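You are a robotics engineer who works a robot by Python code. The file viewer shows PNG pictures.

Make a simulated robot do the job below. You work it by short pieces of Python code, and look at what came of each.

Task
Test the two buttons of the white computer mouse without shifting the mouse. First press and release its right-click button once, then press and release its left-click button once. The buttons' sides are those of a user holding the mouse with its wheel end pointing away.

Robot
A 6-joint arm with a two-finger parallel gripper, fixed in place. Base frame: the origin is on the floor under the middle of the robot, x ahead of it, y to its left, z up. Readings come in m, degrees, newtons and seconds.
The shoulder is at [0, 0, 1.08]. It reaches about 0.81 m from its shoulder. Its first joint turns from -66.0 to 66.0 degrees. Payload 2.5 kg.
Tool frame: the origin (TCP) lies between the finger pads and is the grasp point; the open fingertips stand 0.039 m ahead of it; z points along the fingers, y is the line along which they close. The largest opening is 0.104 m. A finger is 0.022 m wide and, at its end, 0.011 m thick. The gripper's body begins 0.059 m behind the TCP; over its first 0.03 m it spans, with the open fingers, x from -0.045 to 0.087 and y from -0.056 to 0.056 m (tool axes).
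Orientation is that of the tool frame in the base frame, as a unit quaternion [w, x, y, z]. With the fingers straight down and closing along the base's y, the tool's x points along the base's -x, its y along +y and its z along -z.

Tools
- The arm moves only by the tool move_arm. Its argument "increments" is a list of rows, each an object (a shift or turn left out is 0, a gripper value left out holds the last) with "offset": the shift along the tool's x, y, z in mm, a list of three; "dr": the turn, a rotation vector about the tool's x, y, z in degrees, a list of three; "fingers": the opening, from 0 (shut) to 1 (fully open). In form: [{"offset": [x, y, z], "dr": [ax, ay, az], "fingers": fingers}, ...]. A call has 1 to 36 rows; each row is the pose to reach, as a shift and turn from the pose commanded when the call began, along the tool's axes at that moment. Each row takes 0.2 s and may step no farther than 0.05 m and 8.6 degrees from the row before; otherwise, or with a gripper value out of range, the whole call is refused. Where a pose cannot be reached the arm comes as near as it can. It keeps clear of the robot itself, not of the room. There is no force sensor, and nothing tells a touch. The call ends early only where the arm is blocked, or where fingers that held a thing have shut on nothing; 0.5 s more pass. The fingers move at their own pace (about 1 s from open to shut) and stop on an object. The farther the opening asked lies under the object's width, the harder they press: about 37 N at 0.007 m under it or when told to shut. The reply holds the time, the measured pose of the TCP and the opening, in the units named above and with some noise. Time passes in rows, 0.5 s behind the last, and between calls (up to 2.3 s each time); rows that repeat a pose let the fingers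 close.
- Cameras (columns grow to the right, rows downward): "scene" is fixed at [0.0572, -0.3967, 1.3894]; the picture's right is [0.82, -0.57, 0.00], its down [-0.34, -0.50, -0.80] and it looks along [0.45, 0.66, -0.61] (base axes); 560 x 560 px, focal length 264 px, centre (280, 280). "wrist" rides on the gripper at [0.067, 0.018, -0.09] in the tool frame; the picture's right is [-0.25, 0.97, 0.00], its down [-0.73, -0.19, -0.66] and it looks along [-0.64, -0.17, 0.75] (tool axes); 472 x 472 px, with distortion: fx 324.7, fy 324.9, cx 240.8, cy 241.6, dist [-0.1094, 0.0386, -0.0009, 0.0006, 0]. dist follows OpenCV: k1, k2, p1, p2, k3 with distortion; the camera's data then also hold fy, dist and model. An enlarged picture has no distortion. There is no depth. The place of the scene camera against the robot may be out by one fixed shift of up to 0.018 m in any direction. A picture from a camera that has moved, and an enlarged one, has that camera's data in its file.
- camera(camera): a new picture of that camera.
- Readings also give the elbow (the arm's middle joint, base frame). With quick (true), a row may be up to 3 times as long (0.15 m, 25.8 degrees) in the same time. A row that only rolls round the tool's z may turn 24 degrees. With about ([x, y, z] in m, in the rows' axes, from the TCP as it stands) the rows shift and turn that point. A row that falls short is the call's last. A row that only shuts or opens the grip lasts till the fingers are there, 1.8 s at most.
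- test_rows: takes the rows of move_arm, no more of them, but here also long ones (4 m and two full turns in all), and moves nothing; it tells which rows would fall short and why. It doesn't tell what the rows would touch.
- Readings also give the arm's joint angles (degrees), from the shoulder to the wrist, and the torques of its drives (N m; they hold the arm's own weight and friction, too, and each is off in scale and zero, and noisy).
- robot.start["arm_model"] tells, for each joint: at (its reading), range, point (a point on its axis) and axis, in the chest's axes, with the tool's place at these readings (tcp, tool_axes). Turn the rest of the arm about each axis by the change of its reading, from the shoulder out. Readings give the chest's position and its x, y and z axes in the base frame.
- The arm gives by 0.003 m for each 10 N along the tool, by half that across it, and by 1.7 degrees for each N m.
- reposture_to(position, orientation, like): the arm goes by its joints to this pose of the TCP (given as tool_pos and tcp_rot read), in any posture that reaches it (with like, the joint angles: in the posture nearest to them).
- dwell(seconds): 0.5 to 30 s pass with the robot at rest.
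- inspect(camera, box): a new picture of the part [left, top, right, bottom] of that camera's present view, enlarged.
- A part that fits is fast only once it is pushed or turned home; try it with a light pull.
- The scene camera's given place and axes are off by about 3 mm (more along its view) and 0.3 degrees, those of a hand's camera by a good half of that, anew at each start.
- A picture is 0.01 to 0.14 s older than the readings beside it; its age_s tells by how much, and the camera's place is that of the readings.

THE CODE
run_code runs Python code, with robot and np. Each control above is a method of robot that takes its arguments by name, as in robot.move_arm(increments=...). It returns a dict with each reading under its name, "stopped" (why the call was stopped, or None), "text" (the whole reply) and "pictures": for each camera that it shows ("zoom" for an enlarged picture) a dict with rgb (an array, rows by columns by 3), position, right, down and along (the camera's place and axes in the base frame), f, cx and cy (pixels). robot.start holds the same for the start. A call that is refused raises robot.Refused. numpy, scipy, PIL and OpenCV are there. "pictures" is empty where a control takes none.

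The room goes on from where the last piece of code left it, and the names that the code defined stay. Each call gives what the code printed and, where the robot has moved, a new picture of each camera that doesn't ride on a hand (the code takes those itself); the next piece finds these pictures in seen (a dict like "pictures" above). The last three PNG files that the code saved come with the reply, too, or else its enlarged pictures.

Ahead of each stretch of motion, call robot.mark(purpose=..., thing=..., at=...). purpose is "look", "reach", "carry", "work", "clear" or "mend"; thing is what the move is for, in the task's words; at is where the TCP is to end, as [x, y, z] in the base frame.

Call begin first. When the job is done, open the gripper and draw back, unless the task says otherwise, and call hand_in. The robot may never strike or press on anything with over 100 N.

Request:
begin()

```text
The code runs in /workdir/runs/start0.
clock: 0.0
tool_pos: [0.2389, 0.3021, 0.9874]
tcp_rot: [0.0, 0.0, 1.0, 0.001]
width: 0.1039
joint angles: [-51.6, 26.5, 0.0, 107.4, -14.2, 53.8, 37.3]
joint torques: [0.0, -9.35, -0.04, -2.65, 0.08, -0.14, 0.03]
elbow: [0.1069, 0.1352, 1.3611]
chest position: [-0.0013, 0.0001, 1.0797]
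chest axes: [[1.0, 0.0, 0.0], [0.0, 1.0, 0.0], [0.0, 0.0, 1.0]]
at 0 s; pictures: scene
```

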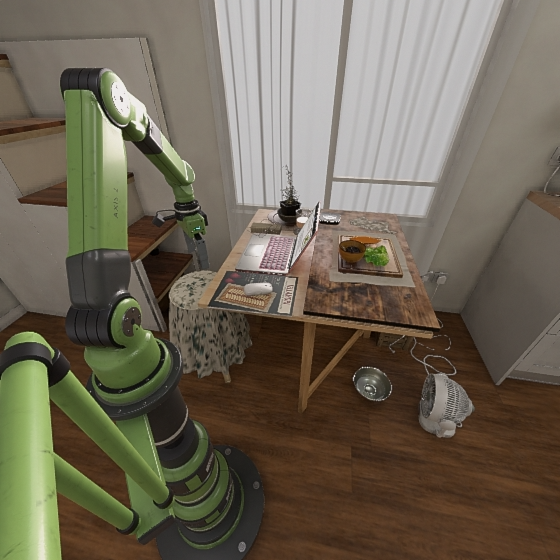

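```python
from PIL import Image
print({k:v for k,v in robot.start.items() if k not in ('pictures',)})
sc=robot.start['pictures']['scene']
print({k:v for k,v in sc.items() if k!='rgb'})
z1=robot.inspect(camera='scene',box=[210,240,310,340])
z2=robot.inspect(camera='scene',box=[235,265,281,311])
w=robot.camera(camera='wrist')
for n,p in (('z1',z1['pictures']['zoom']),('z2',z2['pictures']['zoom']),('w0',w['pictures']['wrist'])):
    Image.fromarray(p['rgb']).save(n+'.png'); print(n,p['rgb'].shape,{k:v for k,v in p.items() if k!='rgb'})
```

```text
{'stopped': None, 'text': 'clock: 0.0\ntool_pos: [0.2389, 0.3021, 0.9874]\ntcp_rot: [0.0, 0.0, 1.0, 0.001]\nwidth: 0.1039\njoint angles: [-51.6, 26.5, 0.0, 107.4, -14.2, 53.8, 37.3]\njoint torques: [0.0, -9.35, -0.04, -2.65, 0.08, -0.14, 0.03]\nelbow: [0.1069, 0.1352, 1.3611]\nchest position: [-0.0013, 0.0001, 1.0797]\nchest axes: [[1.0, 0.0, 0.0], [0.0, 1.0, 0.0], [0.0, 0.0, 1.0]]', 'clock': 0.0, 'tool_pos': [0.2389, 0.3021, 0.9874], 'tcp_rot': [0.0, 0.0, 1.0, 0.001], 'width': 0.1039, 'joint angles': [-51.6, 26.5, 0.0, 107.4, -14.2, 53.8, 37.3], 'joint torques': [0.0, -9.35, -0.04, -2.65, 0.08, -0.14, 0.03], 'elbow': [0.1069, 0.1352, 1.3611], 'chest position': [-0.0013, 0.0001, 1.0797], 'chest axes': [[1.0, 0.0, 0.0], [0.0, 1.0, 0.0], [0.0, 0.0, 1.0]], 'arm_model': {'at': [-51.56, 26.47, 0.0, 107.39, -14.19, 53.77, 37.3], 'range': [[-64.0, 64.0], [-84.0, 118.0], [0.0, 0.0], [2.0, 147.0], [-164.0, 164.0], [-164.0, 164.0], [-172.0, 172.0]], 'point': [[0.0, 0.0, -0.115], [0.0, 0.0, 0.0], [0.0274, 0.0346, 0.0886], [0.1067, 0.1344, 0.2832], [0.1572, 0.198, 0.2431], [0.2395, 0.3017, 0.1159], [0.2395, 0.3018, 0.0519]], 'axis': [[0.0, 0.0, -1.0], [-0.7833, 0.6217, 0.0], [0.0, 0.0, 0.0], [-0.7833, 0.6217, 0.0], [0.4483, 0.5648, -0.6928],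 [-0.5248, 0.6892, -0.4997], [0.0, 0.0008, -1.0]], 'slides': [False, False, False, False, False, False, False], 'tcp': [0.2395, 0.3019, -0.0926], 'tool_axes': [[-1.0, -0.0002, 0.0], [-0.0002, 1.0, 0.0008], [0.0, 0.0008, -1.0]]}}
{'position': array([ 0.0572, -0.3967,  1.3894]), 'right': array([ 0.8246, -0.5657,  0.    ]), 'down': array([-0.3428, -0.4998, -0.7954]), 'along': array([ 0.45  ,  0.6559, -0.606 ]), 'f': 263.8, 'cx': 280.0, 'cy': 280.0, 'age_s': 0.048}
z1 (560, 560, 3) {'position': array([ 0.0572, -0.3967,  1.3894]), 'right': array([ 0.8246, -0.5657,  0.    ]), 'down': array([-0.3428, -0.4998, -0.7954]), 'along': array([ 0.45  ,  0.6559, -0.606 ]), 'f': 1477.1, 'cx': 392.0, 'cy': 224.0, 'age_s': 0.048}
z2 (560, 560, 3) {'position': array([ 0.0572, -0.3967,  1.3894]), 'right': array([ 0.8246, -0.5657,  0.    ]), 'down': array([-0.3428, -0.4998, -0.7954]), 'along': array([ 0.45  ,  0.6559, -0.606 ]), 'f': 3211.1, 'cx': 547.8, 'cy': 182.6, 'age_s': 0.048}
w0 (472, 472, 3) {'position': array([0.1724, 0.3182, 1.0764]), 'right': array([0.2528, 0.9675, 0.0019]), 'down': array([ 0.7284, -0.1916,  0.6578]), 'along': array([ 0.6368, -0.165 , -0.7532]), 'f': 324.7, 'cx': 240.8, 'cy': 241.6, 'fy': 324.9, 'dist': array([-0.1094,  0.0386, -0.0009,  0.0006,  0.    ]), 'model': 'radial', 'age_s': 0.033}
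at 0 s; pictures: z1.png, z2.png, w0.png
```

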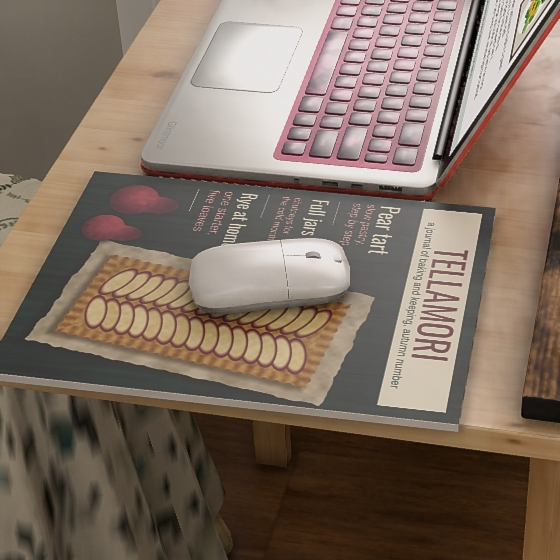

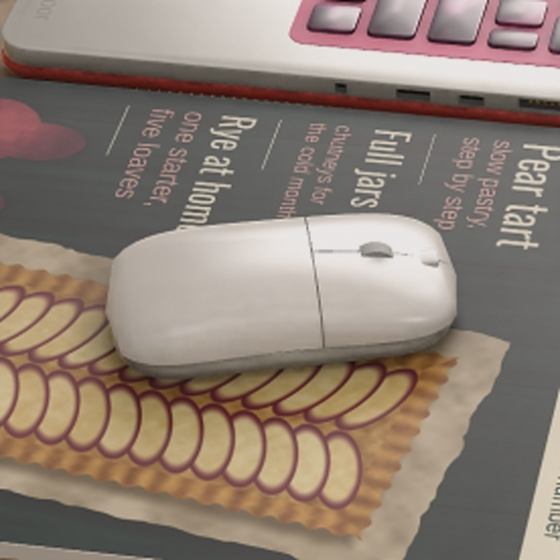

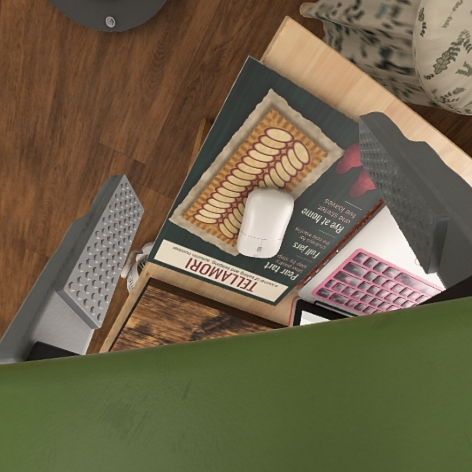

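```python
z3=robot.inspect(camera='wrist',box=[220,178,310,268])
z4=robot.inspect(camera='wrist',box=[130,40,410,320])
for n,p in (('z3',z3['pictures']['zoom']),('z4',z4['pictures']['zoom'])):
    Image.fromarray(p['rgb']).resize((944,944),Image.BICUBIC).save(n+'.png'); print(n,p['rgb'].shape,{k:v for k,v in p.items() if k!='rgb'})
Image.fromarray(z2['pictures']['zoom']['rgb']).resize((1120,1120),Image.BICUBIC).save('z2b.png')
```

```text
z3 (472, 472, 3) {'position': array([0.1724, 0.3182, 1.0764]), 'right': array([0.2528, 0.9675, 0.0019]), 'down': array([ 0.7284, -0.1916,  0.6578]), 'along': array([ 0.6368, -0.165 , -0.7532]), 'f': 1690.0, 'cx': 108.9, 'cy': 333.5, 'age_s': 0.033}
z4 (472, 472, 3) {'position': array([0.1724, 0.3182, 1.0764]), 'right': array([0.2528, 0.9675, 0.0019]), 'down': array([ 0.7284, -0.1916,  0.6578]), 'along': array([ 0.6368, -0.165 , -0.7532]), 'f': 517.8, 'cx': 185.7, 'cy': 341.5, 'age_s': 0.033}
at 0 s; pictures: z3.png, z4.png, z2b.png
```

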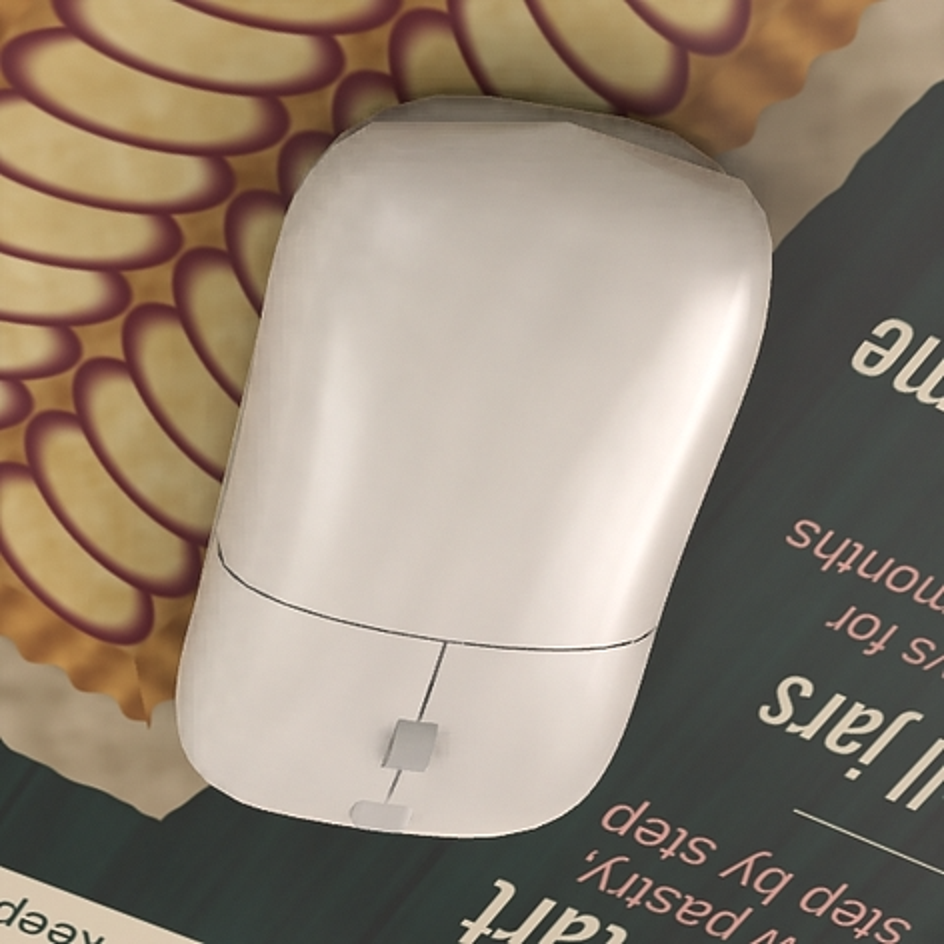

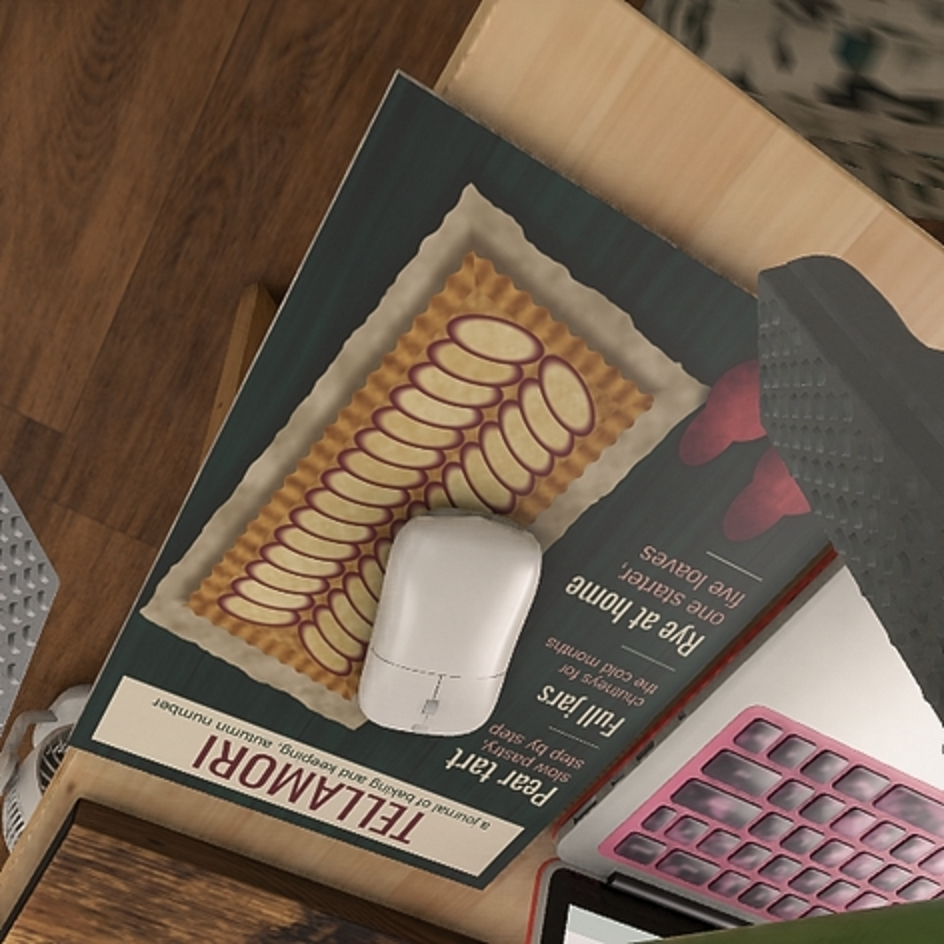

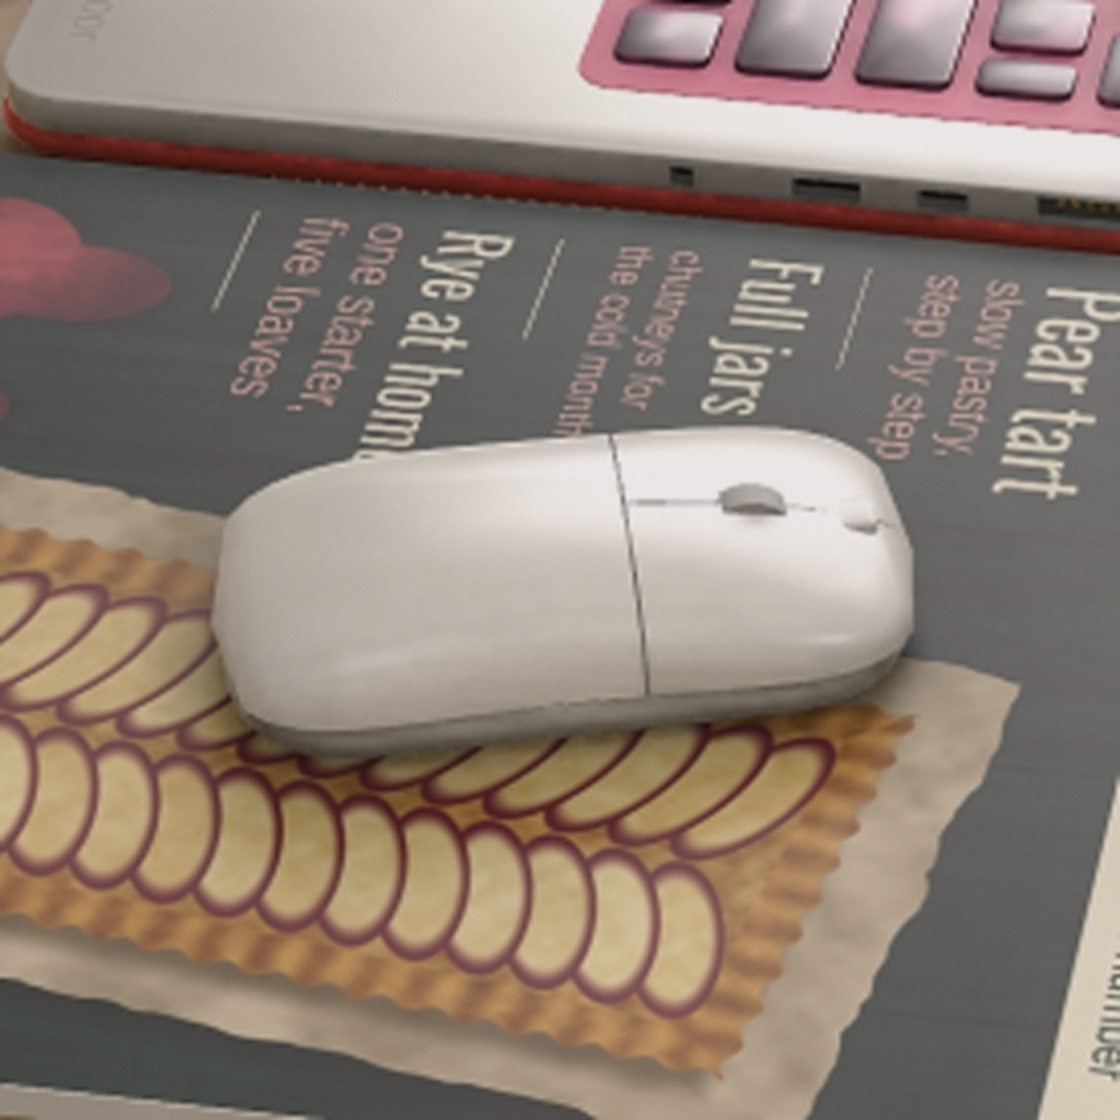

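```python
Z1,Z2,Z3,Z4=[z['pictures']['zoom'] for z in (z1,z2,z3,z4)]
def ray(p,u,v,s=1):
    u=u/s; v=v/s
    d=p['along']+p['right']*(u-p['cx'])/p['f']+p['down']*(v-p['cy'])/p['f']
    return np.array(p['position']),d/np.linalg.norm(d)
def tri(*rs):
    A=np.zeros((3,3));b=np.zeros(3)
    for o,d in rs:
        M=np.eye(3)-np.outer(d,d);A+=M;b+=M@o
    x=np.linalg.solve(A,b)
    return x,[np.linalg.norm(np.cross(x-o,d)) for o,d in rs]
def proj(p,x,s=1):
    d=np.array(x)-p['position'];z=d@p['along']
    return np.array([p['cx']+p['f']*(d@p['right'])/z,p['cy']+p['f']*(d@p['down'])/z])*s
np.set_printoptions(precision=4,suppress=True)
pts={'T':(ray(Z2,627,502,2),ray(Z3,445,642,2)),
'wheel':(ray(Z2,752,490,2),ray(Z3,414,748,2)),
'small':(ray(Z2,860,510,2),ray(Z3,380,815,2)),
'seamR':(ray(Z2,649,694,2),ray(Z3,218,540,2)),
'paper c':(ray(Z2,1020,685,2),ray(Z3,162,820,2)),
'tart c':(ray(Z2,914,716,2),ray(Z3,150,726,2)),
'line':(ray(Z2,838,368,2),ray(Z3,795,810,2)),
'line2':(ray(Z2,525,339,2),ray(Z4,622,646,2)),
'line3':(ray(Z2,213,310,2),ray(Z4,706,551,2)),
'mag c':(ray(Z1,495,208),ray(Z4,484,890,2)),
'mag c2':(ray(Z1,459,424),ray(Z4,67,745,2)),
}
for k,v in pts.items(): print(k,*tri(*v))
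```

```text
T [0.4326 0.2791 0.7749] [np.float64(0.001718088846299705), np.float64(0.0017180888462996879)]
wheel [0.4502 0.2717 0.7735] [np.float64(0.00226597068752341), np.float64(0.0022659706875233273)]
small [0.4652 0.2642 0.7679] [np.float64(0.00207955415940952), np.float64(0.0020795541594094296)]
seamR [0.4211 0.2541 0.7603] [np.float64(0.0008489564587222218), np.float64(0.0008489564587220505)]
paper c [0.474  0.2328 0.7508] [np.float64(0.0015397194209623732), np.float64(0.00153971942096219)]
tart c [0.4567 0.2358 0.7511] [np.float64(0.0012696196332753706), np.float64(0.001269619633275482)]
line [0.4933 0.315  0.7517] [np.float64(0.0018812632994484827), np.float64(0.0018812632994485295)]
line2 [0.455  0.3503 0.7524] [np.float64(0.0016063259790690021), np.float64(0.0016063259790688631)]
line3 [0.4158 0.385  0.7536] [np.float64(0.0015795789475975773), np.float64(0.001579578947597569)]
mag c [0.6017 0.2669 0.7497] [np.float64(0.0022787032914134463), np.float64(0.0022787032914134146)]
mag c2 [0.4513 0.107  0.7495] [np.float64(0.001152552997906879), np.float64(0.0011525529979068948)]
at 0 s; pictures: none, as the robot has not moved
```

```python
from scipy.spatial.transform import Rotation as Rot
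def q2R(q): return Rot.from_quat([q[1],q[2],q[3],q[0]])
cmd_p=np.array(robot.start['tool_pos']); cmd_R=q2R(robot.start['tcp_rot'])
R0=q2R([0,0,1,0])
def rows_to(p,R,n,f0=None,f1=None):
    dp=cmd_R.inv().apply(np.array(p)-cmd_p)*1000
    dr=(cmd_R.inv()*R).as_rotvec(degrees=True)
    rows=[]
    for i in range(1,n+1):
        t=i/n; s=t*t*(3-2*t)
        r={'offset':list(map(float,dp*s)),'dr':list(map(float,dr*s))}
        if f1 is not None: r['fingers']=float(f0+(f1-f0)*min(1,t*1.4))
        rows.append(r)
    return rows
yaw=-24.5
ax=np.array([np.cos(np.radians(yaw)),np.sin(np.radians(yaw)),0]); lf=np.array([-ax[1],ax[0],0])
Rt=Rot.from_euler('z',yaw,degrees=True)*R0
hov=np.array([0.4502,0.2717,0])+ax*0.004-lf*0.018; hov[2]=0.89
rows=rows_to(hov,Rt,10,1,0)
print(hov, robot.test_rows(increments=rows)['text'])
```

```text
[0.4464 0.2537 0.89  ] every row is in reach
at 0 s; pictures: scene
```

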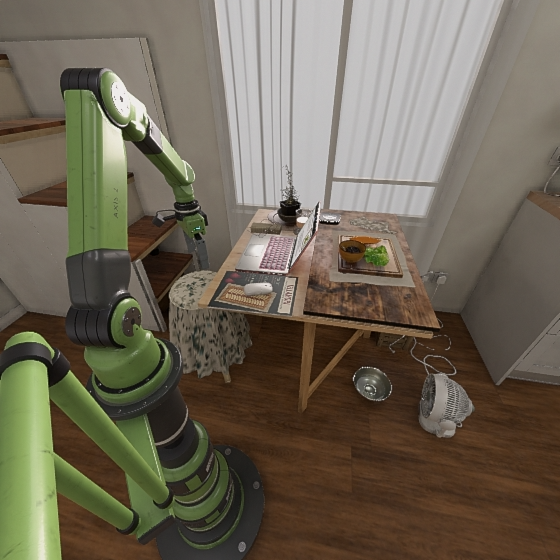

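```python
robot.mark(purpose='reach',thing='right-click button of the white computer mouse',at=list(map(float,hov)))
r=robot.move_arm(increments=rows); cmd_p=hov.copy(); cmd_R=Rt
print(r['text'])
W1=robot.camera(camera='wrist')['pictures']['wrist']
Image.fromarray(W1['rgb']).resize((944,944),Image.BICUBIC).save('w1.png')
S1=robot.inspect(camera='scene',box=[220,220,310,310])['pictures']['zoom']
Image.fromarray(S1['rgb']).resize((1120,1120),Image.BICUBIC).save('s1.png')
print({k:v for k,v in W1.items() if k!='rgb'})
```

```text
clock: 2.5
tool_pos: [0.4478, 0.2519, 0.8895]
tcp_rot: [-0.001, 0.212, 0.977, 0.001]
width: 0.0001
joint angles: [-29.3, 55.1, 0.0, 73.4, -15.9, 60.3, 37.3]
joint torques: [0.69, -13.51, 0.07, -3.01, 0.09, -0.18, 0.01]
elbow: [0.2509, 0.1369, 1.2474]
joints allow a turn about the tool's z of: [130.0, -210.0]
chest position: [-0.0013, 0.0001, 1.0797]
chest axes: [[1.0, 0.0, 0.0], [0.0, 1.0, 0.0], [0.0, 0.0, 1.0]]
{'position': array([0.3944, 0.2956, 0.9798]), 'right': array([ 0.6306,  0.7761, -0.0008]), 'down': array([ 0.5867, -0.476 ,  0.6552]), 'along': array([ 0.5081, -0.4136, -0.7554]), 'f': 324.7, 'cx': 240.8, 'cy': 241.6, 'fy': 324.9, 'dist': array([-0.1094,  0.0386, -0.0009,  0.0006,  0.    ]), 'model': 'radial', 'age_s': 0.044}
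at 2 s; pictures: scene, w1.png, s1.png
```

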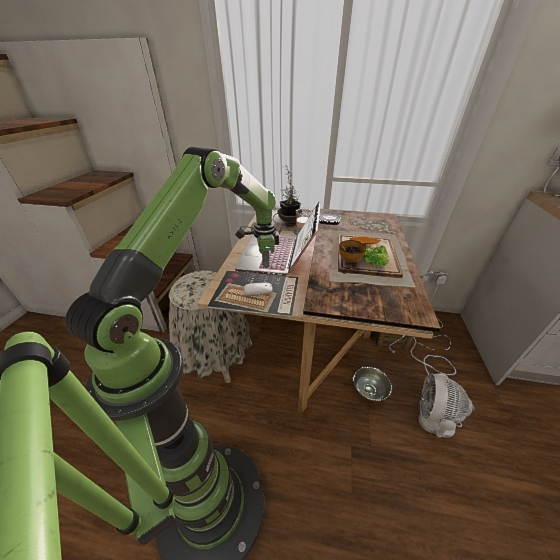

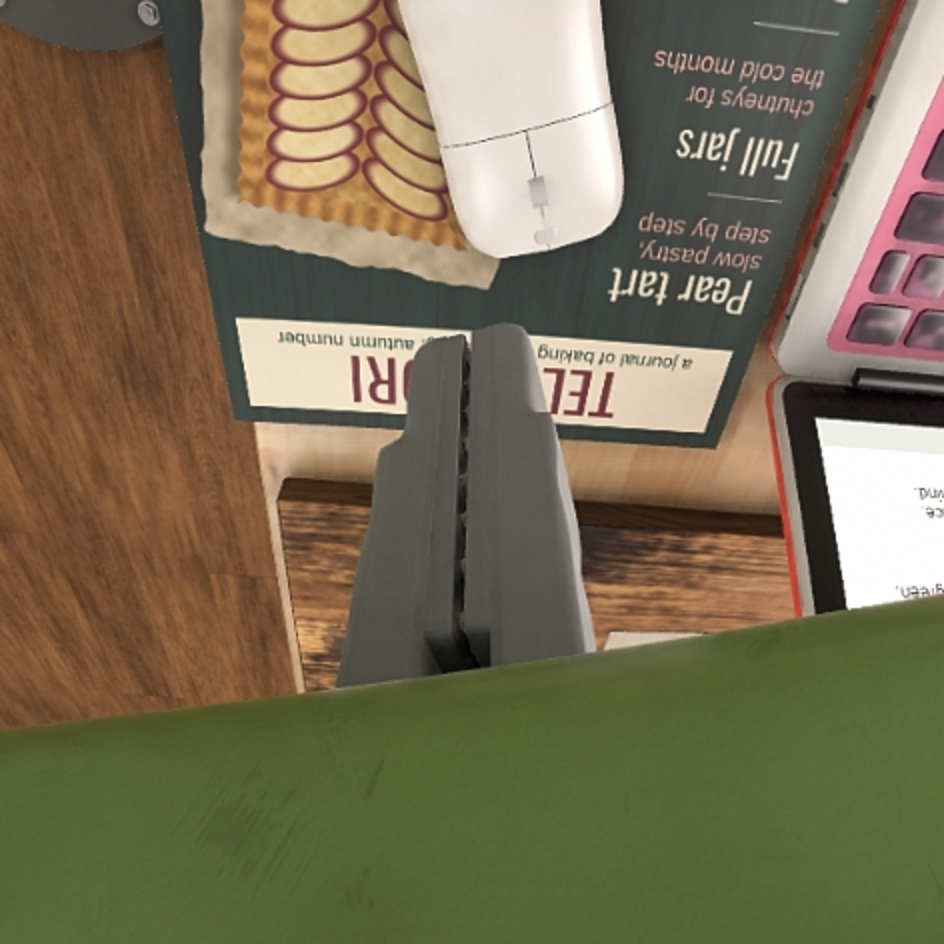

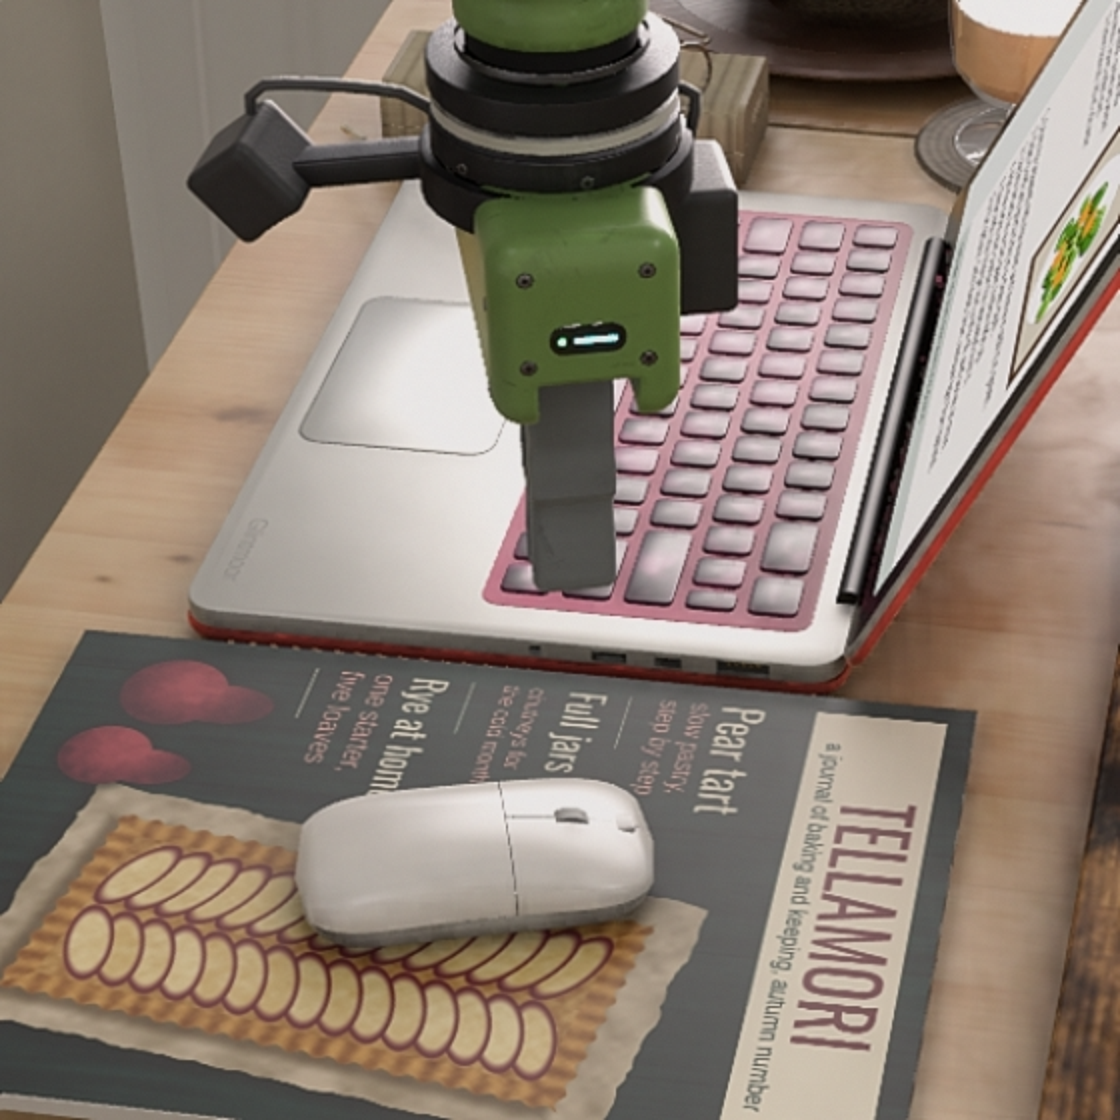

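```python
def zoom(cam,box,name,size=None):
    r=robot.inspect(camera=cam,box=box); p=r['pictures']['zoom']
    h,w=p['rgb'].shape[:2]
    Image.fromarray(p['rgb']).resize((2*w,2*h),Image.BICUBIC).save(name+'.png')
    print(name,{k:v for k,v in p.items() if k!='rgb'}, r.get('tool_pos'), r.get('clock'))
    return p
A1=zoom('wrist',[212,35,322,145],'a1')
A2=zoom('wrist',[180,145,290,255],'a2')
A3=zoom('scene',[245,250,291,296],'a3')
```

```text
a1 {'position': array([0.3944, 0.2956, 0.9798]), 'right': array([ 0.6306,  0.7761, -0.0008]), 'down': array([ 0.5867, -0.476 ,  0.6552]), 'along': array([ 0.5081, -0.4136, -0.7554]), 'f': 1294.5, 'cx': 126.7, 'cy': 860.4, 'age_s': 0.044} None None
a2 {'position': array([0.3944, 0.2956, 0.9798]), 'right': array([ 0.6306,  0.7761, -0.0008]), 'down': array([ 0.5867, -0.476 ,  0.6552]), 'along': array([ 0.5081, -0.4136, -0.7554]), 'f': 1376.3, 'cx': 261.2, 'cy': 414.7, 'age_s': 0.044} None None
a3 {'position': array([ 0.0572, -0.3967,  1.3894]), 'right': array([ 0.8246, -0.5657,  0.    ]), 'down': array([-0.3428, -0.4997, -0.7954]), 'along': array([ 0.45  ,  0.6559, -0.606 ]), 'f': 3211.1, 'cx': 426.1, 'cy': 365.2, 'age_s': 0.026} None None
at 2 s; pictures: a1.png, a2.png, a3.png
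```

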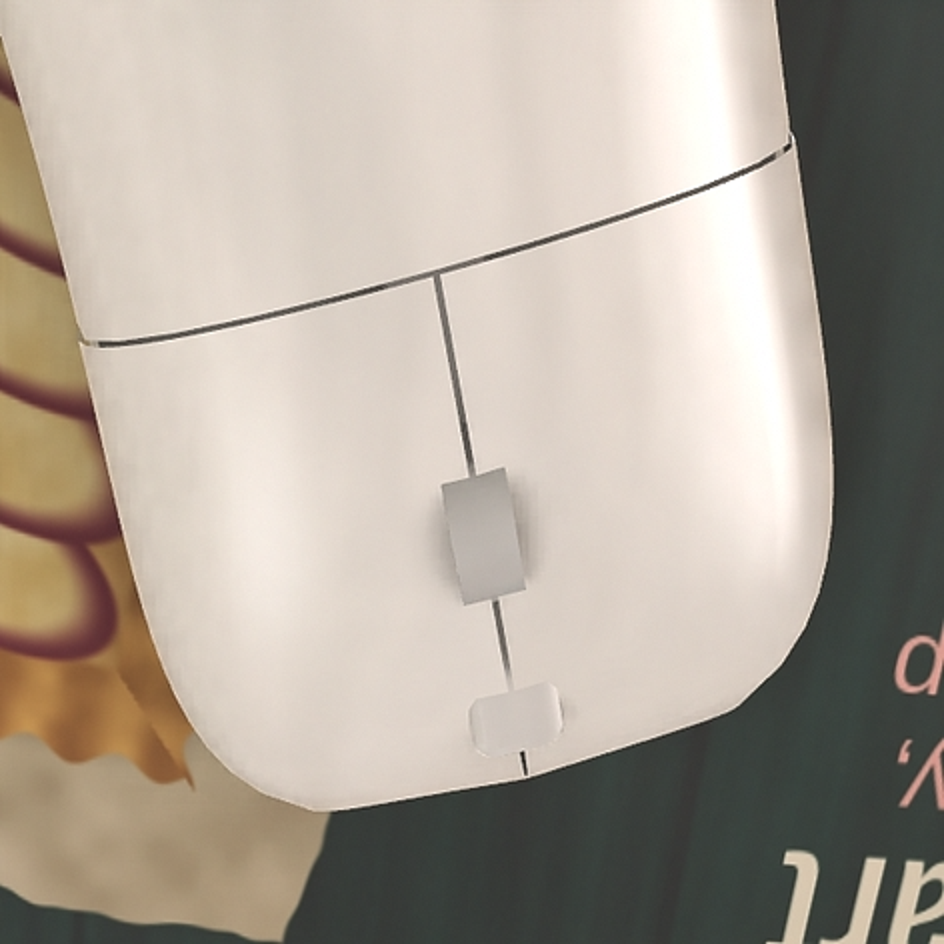

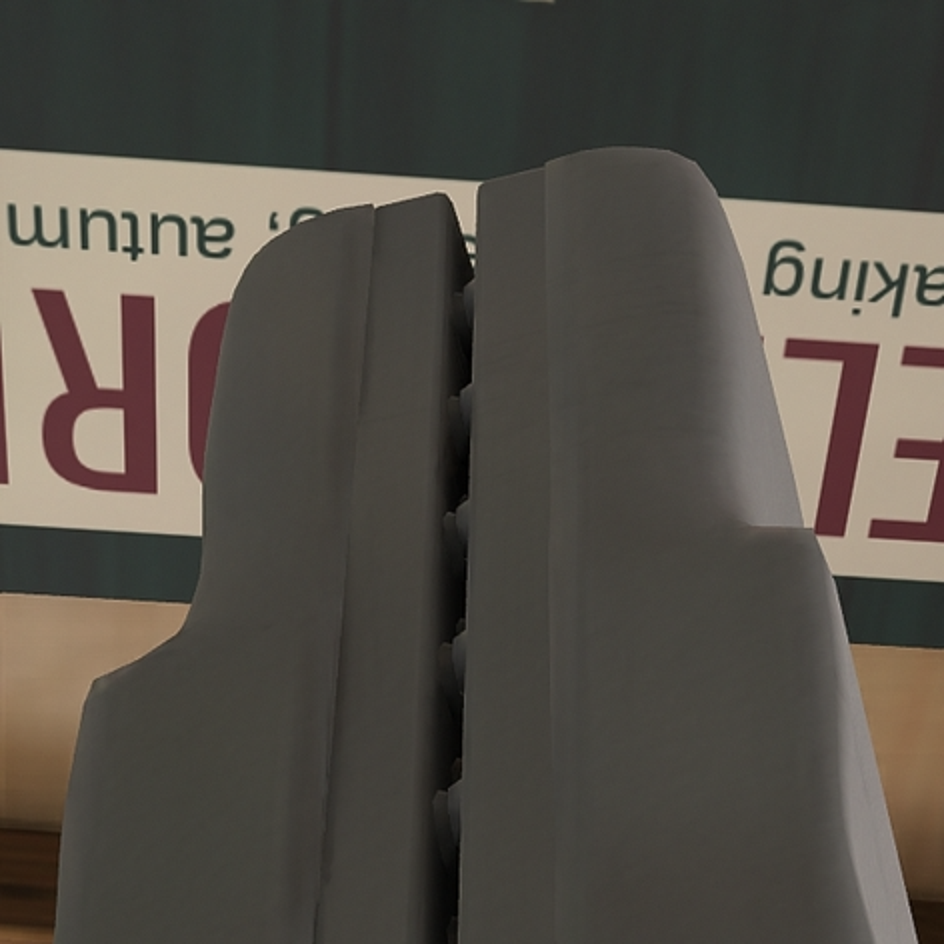

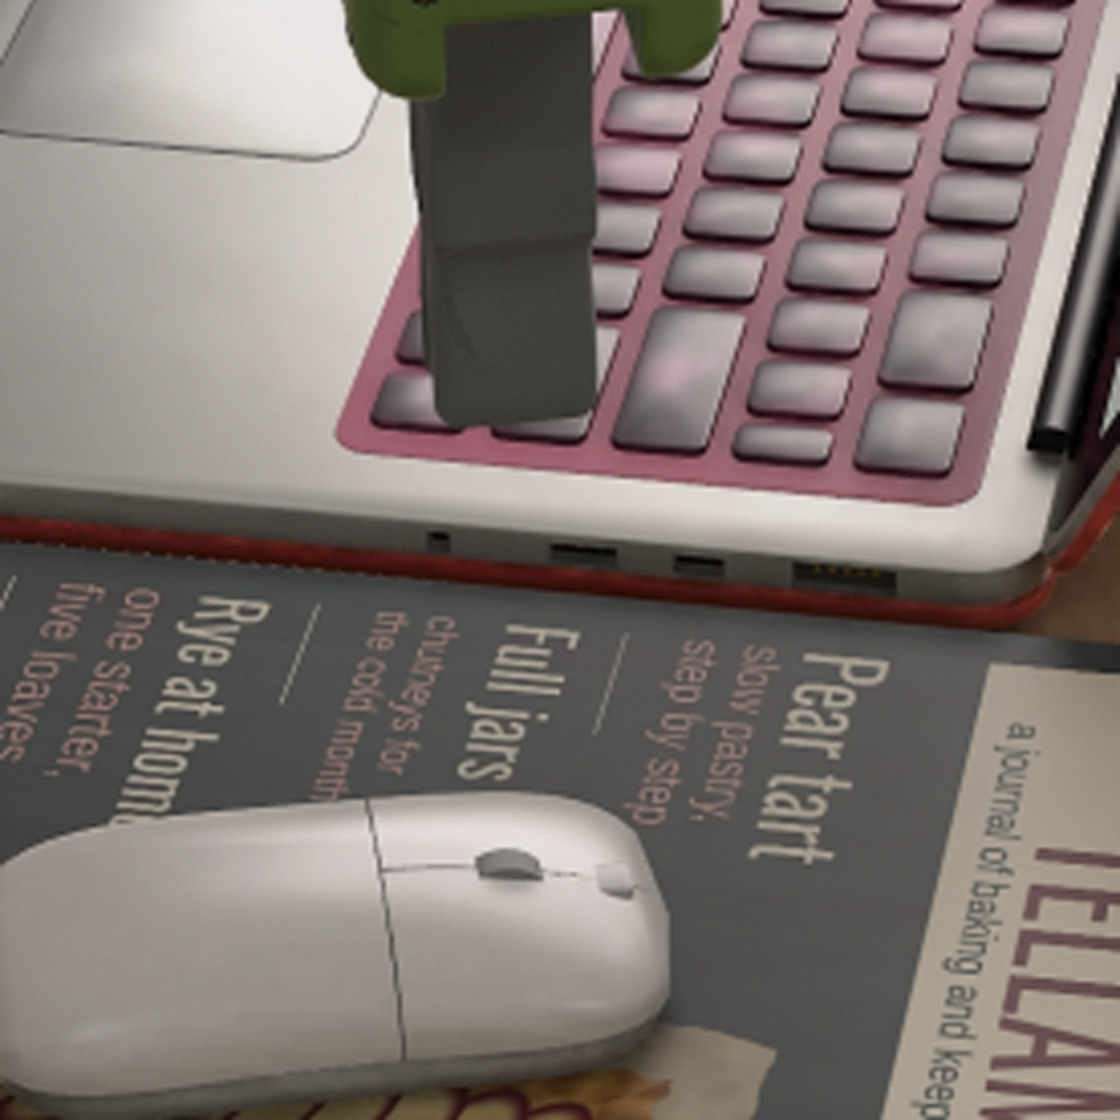

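```python
pts={'T':(ray(Z2,627,502,2),ray(Z3,445,642,2),ray(A1,436,272,2)),
'wheel_rearR':(None,ray(Z3,397,719,2),ray(A1,441,484,2)),
'wheel_rearL':(None,ray(Z3,438,724,2),ray(A1,505,467,2)),
'wheel_rearC':(ray(Z2,720,501,2),ray(Z3,419,721,2),ray(A1,473,476,2)),
'small_rear':(ray(Z2,842,512,2),ray(Z3,386,802,2),ray(A1,511,691,2)),
'seamR':(ray(Z2,649,694,2),ray(Z3,218,540,2),ray(A1,80,342,2)),
'seamL':(None,ray(Z3,656,630,2),ray(A1,792,140,2)),
'paper c':(ray(Z2,1020,685,2),ray(Z3,162,820,2),ray(A1,284,941,2)),
'tart c':(ray(Z2,914,716,2),ray(Z3,150,726,2),ray(A1,194,790,2)),
}
P={}
for k,v in pts.items():
    x,e=tri(*v[1:]); P[k]=x
    s=''
    if v[0] is not None:
        o,d=v[0]; res=(x-o)-d*((x-o)@d); s=f'scene resid {res} all3 {tri(*v)[0]}'
    print(k,x,np.array(e),s)
tp=np.array(r['tool_pos']); tR=q2R(r['tcp_rot'])
for t in ([0.011,0,0.039],[0.011,0.011,0.039],[0.011,-0.011,0.039],[-0.011,-0.011,0.039]):
    x=tp+tR.apply(t); print(t,proj(A2,x,2),proj(A3,x,2))
print(tR.inv().apply(A2['position']-tp))
for uv in ((460,188),(373,206),(546,164),(240,270),(720,195),(310,217),(630,147)):
    o,d=ray(A2,*uv,2); o=tR.inv().apply(o-tp); d=tR.inv().apply(d)
    print(uv,o+d*(0.039-o[2])/d[2],o+d*(0.011-o[0])/d[0])
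```

```text
T [0.4369 0.278  0.7672] [0. 0.] scene resid [ 0.0008 -0.0052 -0.0052] all3 [0.4339 0.2791 0.7742]
wheel_rearR [0.4493 0.2694 0.7654] [0.0001 0.0001] 
wheel_rearL [0.4514 0.2741 0.7653] [0. 0.] 
wheel_rearC [0.4504 0.2718 0.7652] [0.0001 0.0001] scene resid [ 0.0012 -0.0056 -0.0053] all3 [0.4469 0.2731 0.7726]
small_rear [0.4672 0.264  0.7606] [0.0001 0.0001] scene resid [ 0.0008 -0.0054 -0.0053] all3 [0.4636 0.2654 0.7679]
seamR [0.4259 0.2523 0.7528] [0.0003 0.0003] scene resid [ 0.0021 -0.0055 -0.0045] all3 [0.4229 0.254  0.7594]
seamL [0.4478 0.3028 0.76  ] [0.0002 0.0002] 
paper c [0.4783 0.231  0.7439] [0. 0.] scene resid [ 0.001  -0.0053 -0.0046] all3 [0.4749 0.2329 0.7505]
tart c [0.4619 0.2337 0.7433] [0.0002 0.0002] scene resid [ 0.0018 -0.0061 -0.0049] all3 [0.458  0.2359 0.7506]
[0.011, 0, 0.039] [464.0693   4.7163] [465.5918 534.4927]
[0.011, 0.011, 0.039] [681.9504 -49.3046] [456.0745 491.1039]
[0.011, -0.011, 0.039] [252.0022  57.2957] [475.2877 578.6954]
[-0.011, -0.011, 0.039] [377.6621 419.8854] [627.6782 563.3985]
[ 0.0669  0.0178 -0.0901]
(460, 188) [ 0.0014 -0.0029  0.039 ] [0.011  0.0002 0.0202]
(373, 206) [ 0.0016 -0.0075  0.039 ] [ 0.011  -0.0039  0.0204]
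(546, 164) [0.0016 0.0018 0.039 ] [0.011  0.0041 0.0205]
(240, 270) [-0.0002 -0.0154  0.039 ] [ 0.011  -0.0098  0.0174]
(720, 195) [-0.0023  0.0101  0.039 ] [0.011  0.0116 0.0141]
(310, 217) [ 0.0018 -0.0109  0.039 ] [ 0.011  -0.0068  0.0208]
(630, 147) [0.0015 0.0062 0.039 ] [0.011  0.0079 0.0202]
at 2 s; pictures: none, as the robot has not moved
```

```python
import cv2
W0=w['pictures']['wrist']
im=Image.fromarray(W0['rgb'])
a=im.crop((40,160,200,360)).resize((800,1000),Image.BICUBIC); b=im.crop((330,90,472,290)).resize((710,1000),Image.BICUBIC)
c=Image.new('RGB',(1510,1000)); c.paste(a,(0,0)); c.paste(b,(800,0)); c.save('open.png')
def rayd(p,u,v):
    K=np.array([[p['f'],0,p['cx']],[0,p['fy'],p['cy']],[0,0,1]])
    x,y=cv2.undistortPoints(np.array([[[u,v]]],float),K,p['dist'])[0,0]
    d=p['along']+p['right']*x+p['down']*y
    return np.array(p['position']),d/np.linalg.norm(d)
tp0=np.array(robot.start['tool_pos']); tR0=q2R(robot.start['tcp_rot'])
for nm,(o,d) in (('L tip near',rayd(W0,125,175)),('L tip far',rayd(W0,143,211)),('R tip near',ray(Z4,758,272,2)),('R tip far',ray(Z4,759,415,2))):
    o=tR0.inv().apply(o-tp0); d=tR0.inv().apply(d)
    y=-0.053 if nm[0]=='L' else 0.053
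    print(nm,o+d*(y-o[1])/d[1], d)
```

```text
L tip near [ 0.0096 -0.053   0.04  ] [-0.3625 -0.4411  0.821 ]
L tip far [-0.0102 -0.053   0.0385] [-0.4673 -0.4221  0.7768]
R tip near [0.0064 0.053  0.0489] [-0.3882  0.2373  0.8905]
R tip far [-0.0149  0.053   0.0495] [-0.4942  0.2229  0.8403]
at 2 s; pictures: open.png
```

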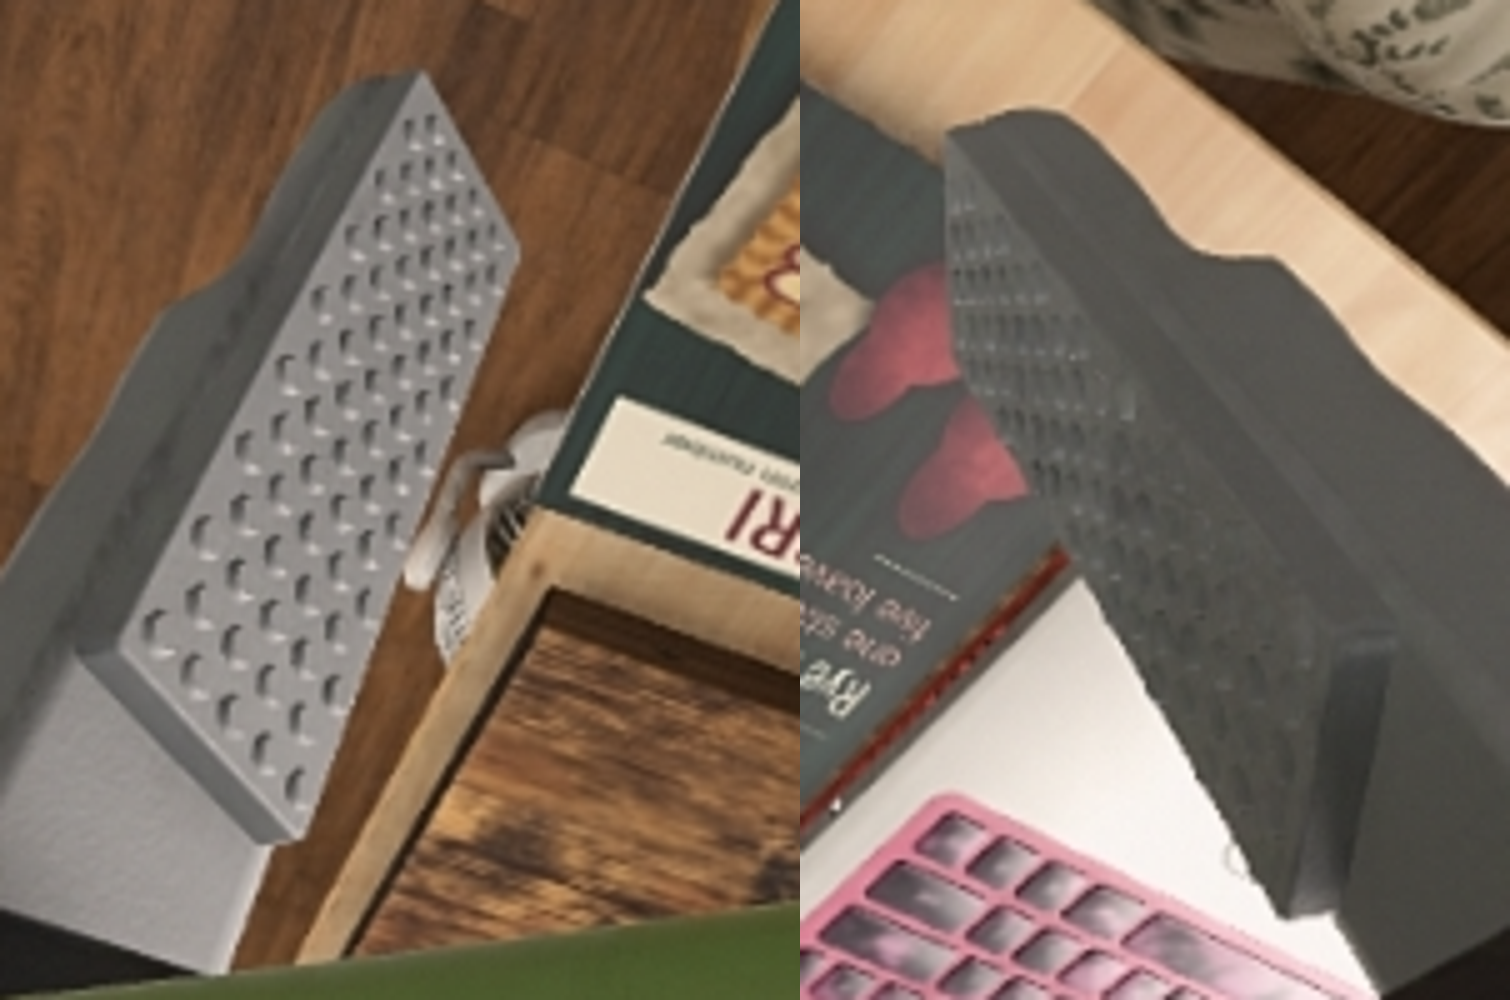

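```python
T=P['T'].copy(); a_=P['small_rear']-T; yawm=np.degrees(np.arctan2(a_[1],a_[0])); print(yawm)
ax=np.array([np.cos(np.radians(yawm)),np.sin(np.radians(yawm)),0]); lf=np.array([-ax[1],ax[0],0])
def mc(x): d=np.array(x)-T; return np.array([d@ax,d@lf,d[2]])*1000
def dark_curve(p,us,guess,hw=6):
    g=cv2.GaussianBlur(p['rgb'].astype(np.float32).mean(2),(0,0),0.7); out=[]
    for u in us:
        v0=int(round(np.interp(u,*guess))); col=g[v0-hw:v0+hw+1,u]; i=int(np.argmin(col[1:-1]))+1
        dv=0.5*(col[i-1]-col[i+1])/(col[i-1]-2*col[i]+col[i+1]+1e-9)
        out.append((u+0.5,v0-hw+i+dv+0.5))
    return out
g=(np.array([222,250,300,370,445,520,600,650])/2,np.array([562,585,608,629,642,648,647,636])/2)
for u,v in dark_curve(Z3,range(113,325,10),g):
    o,d=ray(Z3,u,v); x=o+d*((T-o)@ax)/(d@ax); print(mc(x).round(1))
print('centre line from scene')
sh=np.array([0.0008,-0.0052,-0.0052])
for uv in ((627,502),(680,502),(720,502),(790,507),(812,509),(842,514),(890,524),(750,484)):
    o,d=ray(Z2,*uv,2); o=o+sh; x=o+d*((T-o)@lf)/(d@lf); print(uv,mc(x).round(1))
print('tcp now',mc(tp))
for i in range(3):
    rr=robot.camera(camera='wrist'); print(rr['text'][:200], rr['pictures']['wrist']['position'])
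```

```text
-24.859929949115983
[  0.  -26.7  -8.2]
[  0.  -24.3  -5.4]
[  0.  -21.8  -4. ]
[ -0.  -19.4  -2.9]
[  0.  -17.   -2.2]
[ -0.  -14.5  -1.6]
[  0.  -12.1  -1.1]
[-0.  -9.6 -0.8]
[ 0.  -7.2 -0.5]
[ 0.  -4.7 -0.3]
[-0.  -2.3 -0.2]
[0.  0.2 0.1]
[-0.   2.7 -0.2]
[ 0.   5.2 -0.3]
[-0.   7.7 -0.4]
[-0.  10.2 -0.8]
[ 0.  12.7 -1.2]
[ 0.  15.2 -1.6]
[ 0.  17.8 -2.3]
[ 0.  20.4 -3.2]
[-0.  23.  -4.5]
[ 0.  25.8 -6.6]
centre line from scene
(627, 502) [-0.  0. -0.]
(680, 502) [ 8.2 -0.  -1.1]
(720, 502) [14.3  0.  -1.9]
(790, 507) [25.2 -0.  -4.4]
(812, 509) [28.6 -0.  -5.2]
(842, 514) [33.3  0.  -6.8]
(890, 524) [40.7  0.  -9.8]
(750, 484) [19.1  0.   1. ]
tcp now [ 20.8998 -19.1274 122.2545]
taken [0.3944 0.2956 0.9798]
taken [0.3944 0.2956 0.9798]
taken [0.3944 0.2956 0.9798]
at 2 s; pictures: none, as the robot has not moved
```

```python
def mpos(s,l,z): x=T+ax*s/1000+lf*l/1000; x[2]=z; return x
Rt=Rot.from_euler('z',yawm,degrees=True)*R0
log=[]
def go(p,n,R=None):
    global cmd_p,cmd_R
    R=cmd_R if R is None else R
    r=robot.move_arm(increments=rows_to(p,R,n)); cmd_p=np.array(p); cmd_R=R
    print(r['stopped'],'cmd',mc(p).round(1),p[2],'meas',mc(r['tool_pos']).round(1),r['tool_pos'],r['tcp_rot'],r['joint torques'],r['width'])
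    log.append(r); return r
p=mpos(26.5,-17.5,0.794)
robot.mark(purpose='reach',thing='right-click button of the white computer mouse',at=list(map(float,p)))
r=go(p,6,Rt)
B1=zoom('wrist',[170,70,350,250],'b1')
B3=zoom('scene',[243,265,289,311],'b3')
```

```text
None cmd [ 26.5 -17.5  26.8] 0.794 meas [ 27.7 -18.6  27.2] [0.4542, 0.2495, 0.7944] [-0.001, 0.216, 0.976, 0.0] [0.04, -14.37, -0.25, -2.03, 0.14, -0.14, 0.01] 0.0001
b1 {'position': array([0.4004, 0.293 , 0.884 ]), 'right': array([ 0.6352,  0.7724, -0.0019]), 'down': array([ 0.585 , -0.4795,  0.6541]), 'along': array([ 0.5043, -0.4165, -0.7564]), 'f': 820.8, 'cx': 185.1, 'cy': 450.3, 'age_s': 0.033} None None
b3 {'position': array([ 0.0572, -0.3967,  1.3894]), 'right': array([ 0.8246, -0.5657,  0.    ]), 'down': array([-0.3428, -0.4997, -0.7954]), 'along': array([ 0.45  ,  0.6559, -0.606 ]), 'f': 3211.1, 'cx': 450.4, 'cy': 182.6, 'age_s': 0.049} None None
at 4 s; pictures: scene, b1.png, b3.png
```

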